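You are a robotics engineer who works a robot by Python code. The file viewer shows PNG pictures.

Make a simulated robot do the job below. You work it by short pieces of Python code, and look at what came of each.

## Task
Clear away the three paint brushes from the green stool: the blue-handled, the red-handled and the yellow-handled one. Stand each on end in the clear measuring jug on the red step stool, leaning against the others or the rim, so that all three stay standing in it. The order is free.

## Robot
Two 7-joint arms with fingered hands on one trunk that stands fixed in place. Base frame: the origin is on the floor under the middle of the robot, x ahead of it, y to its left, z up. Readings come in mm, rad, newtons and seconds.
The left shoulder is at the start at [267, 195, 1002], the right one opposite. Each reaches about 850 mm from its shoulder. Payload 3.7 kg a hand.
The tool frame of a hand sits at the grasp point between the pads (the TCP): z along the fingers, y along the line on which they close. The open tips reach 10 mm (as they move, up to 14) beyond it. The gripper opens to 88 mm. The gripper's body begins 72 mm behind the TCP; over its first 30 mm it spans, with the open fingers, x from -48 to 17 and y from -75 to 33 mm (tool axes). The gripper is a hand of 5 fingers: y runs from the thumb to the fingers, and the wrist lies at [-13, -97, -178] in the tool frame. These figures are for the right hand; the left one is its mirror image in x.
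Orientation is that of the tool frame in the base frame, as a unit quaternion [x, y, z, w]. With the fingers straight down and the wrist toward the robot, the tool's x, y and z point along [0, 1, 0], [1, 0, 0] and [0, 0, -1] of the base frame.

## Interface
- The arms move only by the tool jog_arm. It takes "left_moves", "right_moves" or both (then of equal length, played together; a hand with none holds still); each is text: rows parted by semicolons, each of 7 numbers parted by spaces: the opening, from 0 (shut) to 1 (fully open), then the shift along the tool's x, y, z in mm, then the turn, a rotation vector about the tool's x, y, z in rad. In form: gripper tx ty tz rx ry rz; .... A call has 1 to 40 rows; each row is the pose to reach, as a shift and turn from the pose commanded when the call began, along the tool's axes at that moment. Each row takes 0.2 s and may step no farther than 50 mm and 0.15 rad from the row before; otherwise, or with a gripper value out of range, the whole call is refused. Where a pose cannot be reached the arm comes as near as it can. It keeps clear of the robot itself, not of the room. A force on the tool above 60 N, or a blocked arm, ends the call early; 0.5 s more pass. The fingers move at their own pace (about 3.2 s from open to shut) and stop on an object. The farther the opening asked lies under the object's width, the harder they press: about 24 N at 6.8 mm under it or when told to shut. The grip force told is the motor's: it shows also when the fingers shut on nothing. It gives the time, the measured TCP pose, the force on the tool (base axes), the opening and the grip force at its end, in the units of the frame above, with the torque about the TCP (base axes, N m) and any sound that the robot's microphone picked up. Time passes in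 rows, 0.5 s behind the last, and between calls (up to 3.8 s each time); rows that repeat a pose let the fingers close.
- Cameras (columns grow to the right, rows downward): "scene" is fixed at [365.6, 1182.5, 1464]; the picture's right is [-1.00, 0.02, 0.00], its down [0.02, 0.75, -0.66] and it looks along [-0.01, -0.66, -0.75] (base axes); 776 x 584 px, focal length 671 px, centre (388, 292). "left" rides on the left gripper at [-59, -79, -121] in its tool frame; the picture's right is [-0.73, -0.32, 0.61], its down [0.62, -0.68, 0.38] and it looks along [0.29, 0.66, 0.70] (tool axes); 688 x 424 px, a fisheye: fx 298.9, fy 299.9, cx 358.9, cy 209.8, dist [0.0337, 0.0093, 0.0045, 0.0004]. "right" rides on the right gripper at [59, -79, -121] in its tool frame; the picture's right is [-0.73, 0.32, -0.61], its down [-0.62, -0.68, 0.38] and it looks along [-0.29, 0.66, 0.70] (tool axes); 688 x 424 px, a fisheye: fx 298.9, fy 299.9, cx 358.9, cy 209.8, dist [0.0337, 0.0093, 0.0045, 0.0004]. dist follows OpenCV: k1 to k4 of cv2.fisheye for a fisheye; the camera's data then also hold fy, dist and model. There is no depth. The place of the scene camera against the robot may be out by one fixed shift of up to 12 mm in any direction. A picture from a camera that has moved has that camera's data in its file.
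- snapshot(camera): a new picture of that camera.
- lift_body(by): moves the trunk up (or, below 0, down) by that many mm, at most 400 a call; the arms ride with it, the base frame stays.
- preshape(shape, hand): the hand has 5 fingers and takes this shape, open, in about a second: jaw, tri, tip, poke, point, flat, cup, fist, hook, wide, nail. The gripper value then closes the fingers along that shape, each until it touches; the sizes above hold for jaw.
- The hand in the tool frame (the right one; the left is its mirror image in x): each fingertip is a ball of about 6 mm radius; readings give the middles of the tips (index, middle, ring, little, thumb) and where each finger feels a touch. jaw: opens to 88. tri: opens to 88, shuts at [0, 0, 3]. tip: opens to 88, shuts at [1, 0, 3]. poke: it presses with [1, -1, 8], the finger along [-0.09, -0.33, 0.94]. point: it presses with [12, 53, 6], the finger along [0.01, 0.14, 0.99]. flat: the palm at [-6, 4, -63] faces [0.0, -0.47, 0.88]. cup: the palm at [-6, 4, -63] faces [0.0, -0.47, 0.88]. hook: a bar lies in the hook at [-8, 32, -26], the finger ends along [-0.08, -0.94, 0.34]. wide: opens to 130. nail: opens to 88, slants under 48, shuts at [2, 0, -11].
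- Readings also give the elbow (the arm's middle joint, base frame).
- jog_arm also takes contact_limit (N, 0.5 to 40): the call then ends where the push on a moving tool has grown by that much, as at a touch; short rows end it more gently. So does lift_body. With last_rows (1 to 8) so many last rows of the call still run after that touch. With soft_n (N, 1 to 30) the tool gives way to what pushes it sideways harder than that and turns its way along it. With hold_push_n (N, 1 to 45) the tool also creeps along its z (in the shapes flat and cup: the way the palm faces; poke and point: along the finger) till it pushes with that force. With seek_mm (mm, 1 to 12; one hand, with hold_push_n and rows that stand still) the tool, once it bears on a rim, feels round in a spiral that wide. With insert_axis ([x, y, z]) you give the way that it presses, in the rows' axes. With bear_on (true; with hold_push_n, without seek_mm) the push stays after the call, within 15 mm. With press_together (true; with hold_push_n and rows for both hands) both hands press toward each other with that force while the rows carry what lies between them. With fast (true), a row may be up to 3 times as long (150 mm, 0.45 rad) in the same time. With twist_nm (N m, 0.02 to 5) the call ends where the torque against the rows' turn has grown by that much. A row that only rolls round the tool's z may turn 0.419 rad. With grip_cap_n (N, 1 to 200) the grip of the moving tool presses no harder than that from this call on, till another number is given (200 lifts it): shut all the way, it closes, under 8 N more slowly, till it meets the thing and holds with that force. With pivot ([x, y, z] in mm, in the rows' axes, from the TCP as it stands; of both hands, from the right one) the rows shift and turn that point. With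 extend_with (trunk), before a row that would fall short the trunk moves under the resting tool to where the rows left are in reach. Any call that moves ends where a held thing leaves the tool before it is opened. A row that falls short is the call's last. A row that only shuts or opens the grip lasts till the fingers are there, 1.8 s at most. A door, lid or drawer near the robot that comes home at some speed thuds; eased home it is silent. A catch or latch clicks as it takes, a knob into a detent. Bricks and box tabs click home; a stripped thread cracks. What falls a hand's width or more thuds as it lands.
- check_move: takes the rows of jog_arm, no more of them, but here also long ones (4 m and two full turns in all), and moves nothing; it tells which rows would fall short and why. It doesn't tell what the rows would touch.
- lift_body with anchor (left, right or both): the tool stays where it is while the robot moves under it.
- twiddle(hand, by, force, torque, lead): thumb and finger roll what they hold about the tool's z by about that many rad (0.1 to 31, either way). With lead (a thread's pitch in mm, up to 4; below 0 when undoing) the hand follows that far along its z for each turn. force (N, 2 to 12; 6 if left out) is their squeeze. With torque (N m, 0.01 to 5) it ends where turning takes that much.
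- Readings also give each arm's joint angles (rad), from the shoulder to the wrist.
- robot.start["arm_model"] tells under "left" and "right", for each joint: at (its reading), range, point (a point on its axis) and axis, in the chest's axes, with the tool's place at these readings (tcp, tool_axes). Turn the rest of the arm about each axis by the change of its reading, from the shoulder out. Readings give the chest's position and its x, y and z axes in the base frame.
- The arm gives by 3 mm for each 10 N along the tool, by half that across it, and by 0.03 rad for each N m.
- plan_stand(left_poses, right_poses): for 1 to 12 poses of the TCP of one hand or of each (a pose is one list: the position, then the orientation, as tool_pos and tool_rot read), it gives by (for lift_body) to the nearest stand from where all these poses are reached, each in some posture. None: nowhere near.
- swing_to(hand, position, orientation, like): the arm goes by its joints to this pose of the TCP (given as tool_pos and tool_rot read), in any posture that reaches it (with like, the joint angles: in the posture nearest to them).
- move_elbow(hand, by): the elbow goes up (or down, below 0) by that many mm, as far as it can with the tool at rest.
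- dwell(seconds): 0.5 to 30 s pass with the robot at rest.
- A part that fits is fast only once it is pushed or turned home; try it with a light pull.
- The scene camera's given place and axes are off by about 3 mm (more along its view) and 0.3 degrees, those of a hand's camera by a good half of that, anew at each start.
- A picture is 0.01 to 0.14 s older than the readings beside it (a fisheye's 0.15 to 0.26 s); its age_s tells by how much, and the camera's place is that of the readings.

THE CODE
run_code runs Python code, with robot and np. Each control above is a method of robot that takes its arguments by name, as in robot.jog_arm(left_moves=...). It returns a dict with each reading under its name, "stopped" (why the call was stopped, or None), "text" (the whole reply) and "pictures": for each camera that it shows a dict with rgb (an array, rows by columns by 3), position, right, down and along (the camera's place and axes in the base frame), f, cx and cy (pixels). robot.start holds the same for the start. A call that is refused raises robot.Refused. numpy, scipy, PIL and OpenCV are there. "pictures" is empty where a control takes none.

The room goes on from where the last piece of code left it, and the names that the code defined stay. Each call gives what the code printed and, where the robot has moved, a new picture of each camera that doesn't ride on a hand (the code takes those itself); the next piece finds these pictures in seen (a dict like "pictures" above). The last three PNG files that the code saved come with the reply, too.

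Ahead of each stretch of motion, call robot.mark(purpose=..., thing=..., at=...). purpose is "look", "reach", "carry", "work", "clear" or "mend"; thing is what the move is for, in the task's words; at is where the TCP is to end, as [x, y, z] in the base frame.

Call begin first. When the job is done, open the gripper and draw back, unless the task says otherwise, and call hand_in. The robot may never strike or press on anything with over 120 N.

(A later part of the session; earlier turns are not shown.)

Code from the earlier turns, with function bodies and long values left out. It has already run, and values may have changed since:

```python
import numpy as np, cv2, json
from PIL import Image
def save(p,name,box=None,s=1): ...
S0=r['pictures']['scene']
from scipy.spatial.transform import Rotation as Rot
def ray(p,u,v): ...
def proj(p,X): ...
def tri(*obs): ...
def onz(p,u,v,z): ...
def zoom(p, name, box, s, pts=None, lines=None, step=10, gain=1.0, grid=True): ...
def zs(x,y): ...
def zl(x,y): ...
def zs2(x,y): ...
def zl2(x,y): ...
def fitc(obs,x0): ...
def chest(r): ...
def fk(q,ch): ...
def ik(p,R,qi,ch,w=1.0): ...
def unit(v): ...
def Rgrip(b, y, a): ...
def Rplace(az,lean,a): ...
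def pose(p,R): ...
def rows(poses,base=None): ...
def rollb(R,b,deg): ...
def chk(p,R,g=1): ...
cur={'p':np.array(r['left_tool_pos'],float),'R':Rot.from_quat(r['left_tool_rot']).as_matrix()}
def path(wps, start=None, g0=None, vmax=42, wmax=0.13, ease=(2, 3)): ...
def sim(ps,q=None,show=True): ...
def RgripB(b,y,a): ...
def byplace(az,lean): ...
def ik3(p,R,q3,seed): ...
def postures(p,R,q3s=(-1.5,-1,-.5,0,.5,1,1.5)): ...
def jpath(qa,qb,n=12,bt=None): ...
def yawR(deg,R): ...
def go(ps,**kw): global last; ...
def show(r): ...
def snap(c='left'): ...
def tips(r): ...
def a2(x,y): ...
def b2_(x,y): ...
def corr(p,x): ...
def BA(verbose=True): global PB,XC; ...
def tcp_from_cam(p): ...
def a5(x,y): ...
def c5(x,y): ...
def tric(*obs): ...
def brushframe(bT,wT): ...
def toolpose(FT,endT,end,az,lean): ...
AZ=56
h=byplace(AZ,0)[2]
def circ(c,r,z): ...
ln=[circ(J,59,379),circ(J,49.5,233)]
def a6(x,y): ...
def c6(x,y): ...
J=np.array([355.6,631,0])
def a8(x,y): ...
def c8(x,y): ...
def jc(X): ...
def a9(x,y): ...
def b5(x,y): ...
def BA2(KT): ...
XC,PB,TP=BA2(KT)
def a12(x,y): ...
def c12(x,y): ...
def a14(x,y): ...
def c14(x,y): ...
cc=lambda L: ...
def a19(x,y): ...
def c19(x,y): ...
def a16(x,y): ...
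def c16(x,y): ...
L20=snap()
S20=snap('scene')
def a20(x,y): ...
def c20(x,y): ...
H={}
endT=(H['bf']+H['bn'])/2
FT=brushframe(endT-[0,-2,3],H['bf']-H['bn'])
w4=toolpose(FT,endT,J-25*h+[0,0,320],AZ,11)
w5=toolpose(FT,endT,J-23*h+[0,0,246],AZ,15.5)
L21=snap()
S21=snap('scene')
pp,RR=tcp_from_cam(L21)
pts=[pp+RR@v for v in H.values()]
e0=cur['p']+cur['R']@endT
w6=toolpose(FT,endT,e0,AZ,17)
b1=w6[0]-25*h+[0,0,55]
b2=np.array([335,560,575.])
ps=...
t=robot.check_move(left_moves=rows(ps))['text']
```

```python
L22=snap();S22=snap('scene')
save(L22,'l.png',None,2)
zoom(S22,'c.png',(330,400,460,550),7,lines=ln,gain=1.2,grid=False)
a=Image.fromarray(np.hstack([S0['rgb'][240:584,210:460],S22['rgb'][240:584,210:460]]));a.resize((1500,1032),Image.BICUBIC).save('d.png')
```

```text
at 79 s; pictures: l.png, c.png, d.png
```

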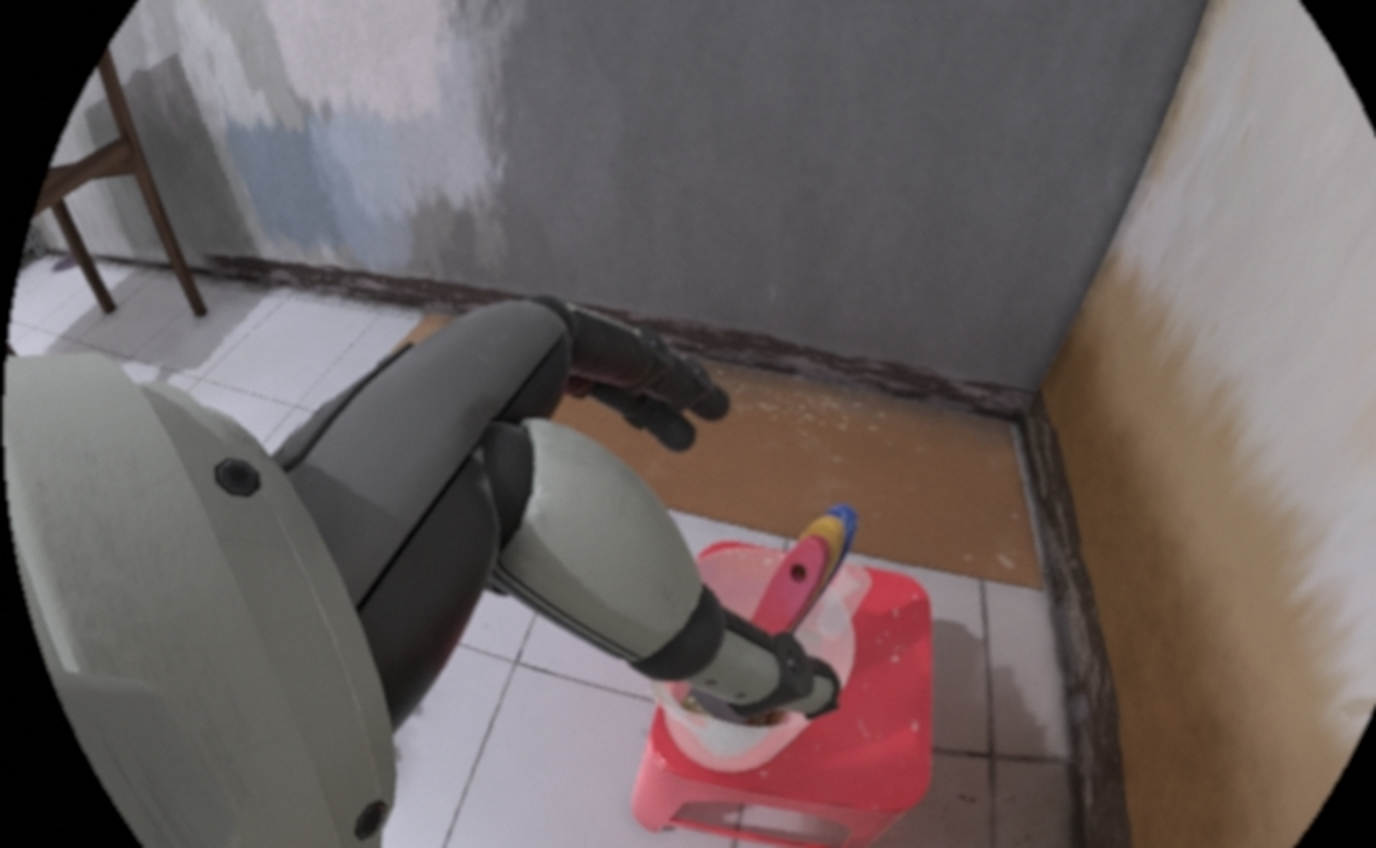

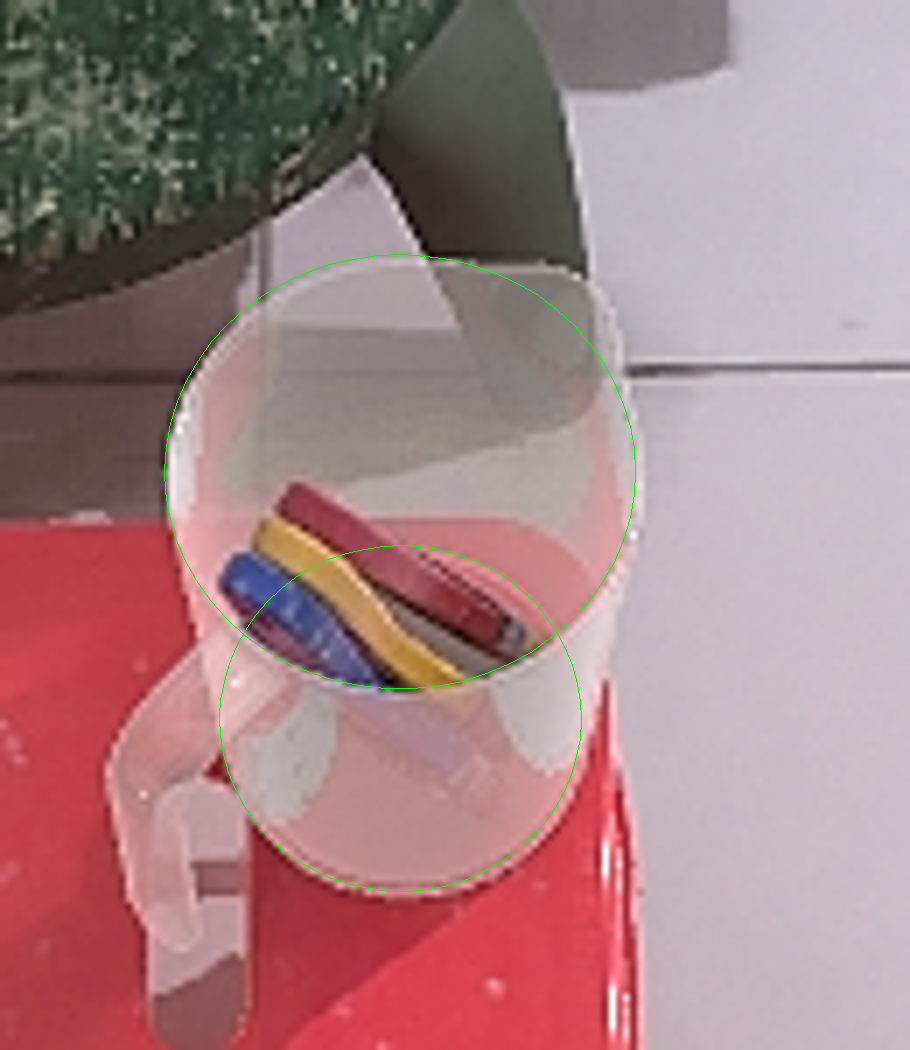

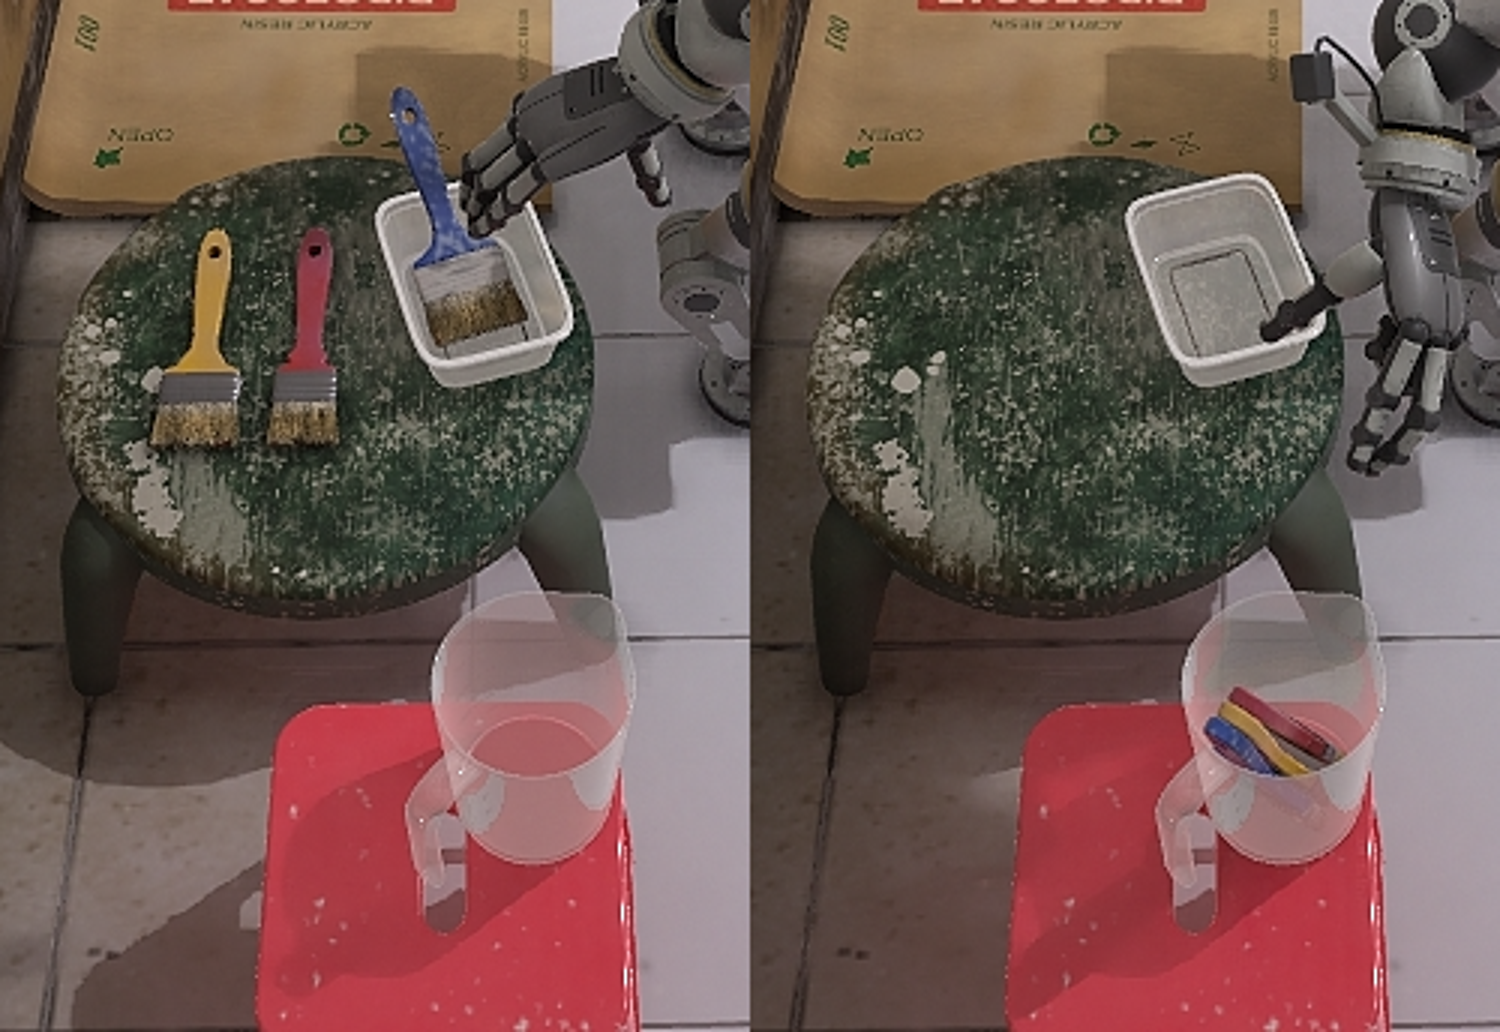

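Request:
hand_in()

```text
Handed in.
```

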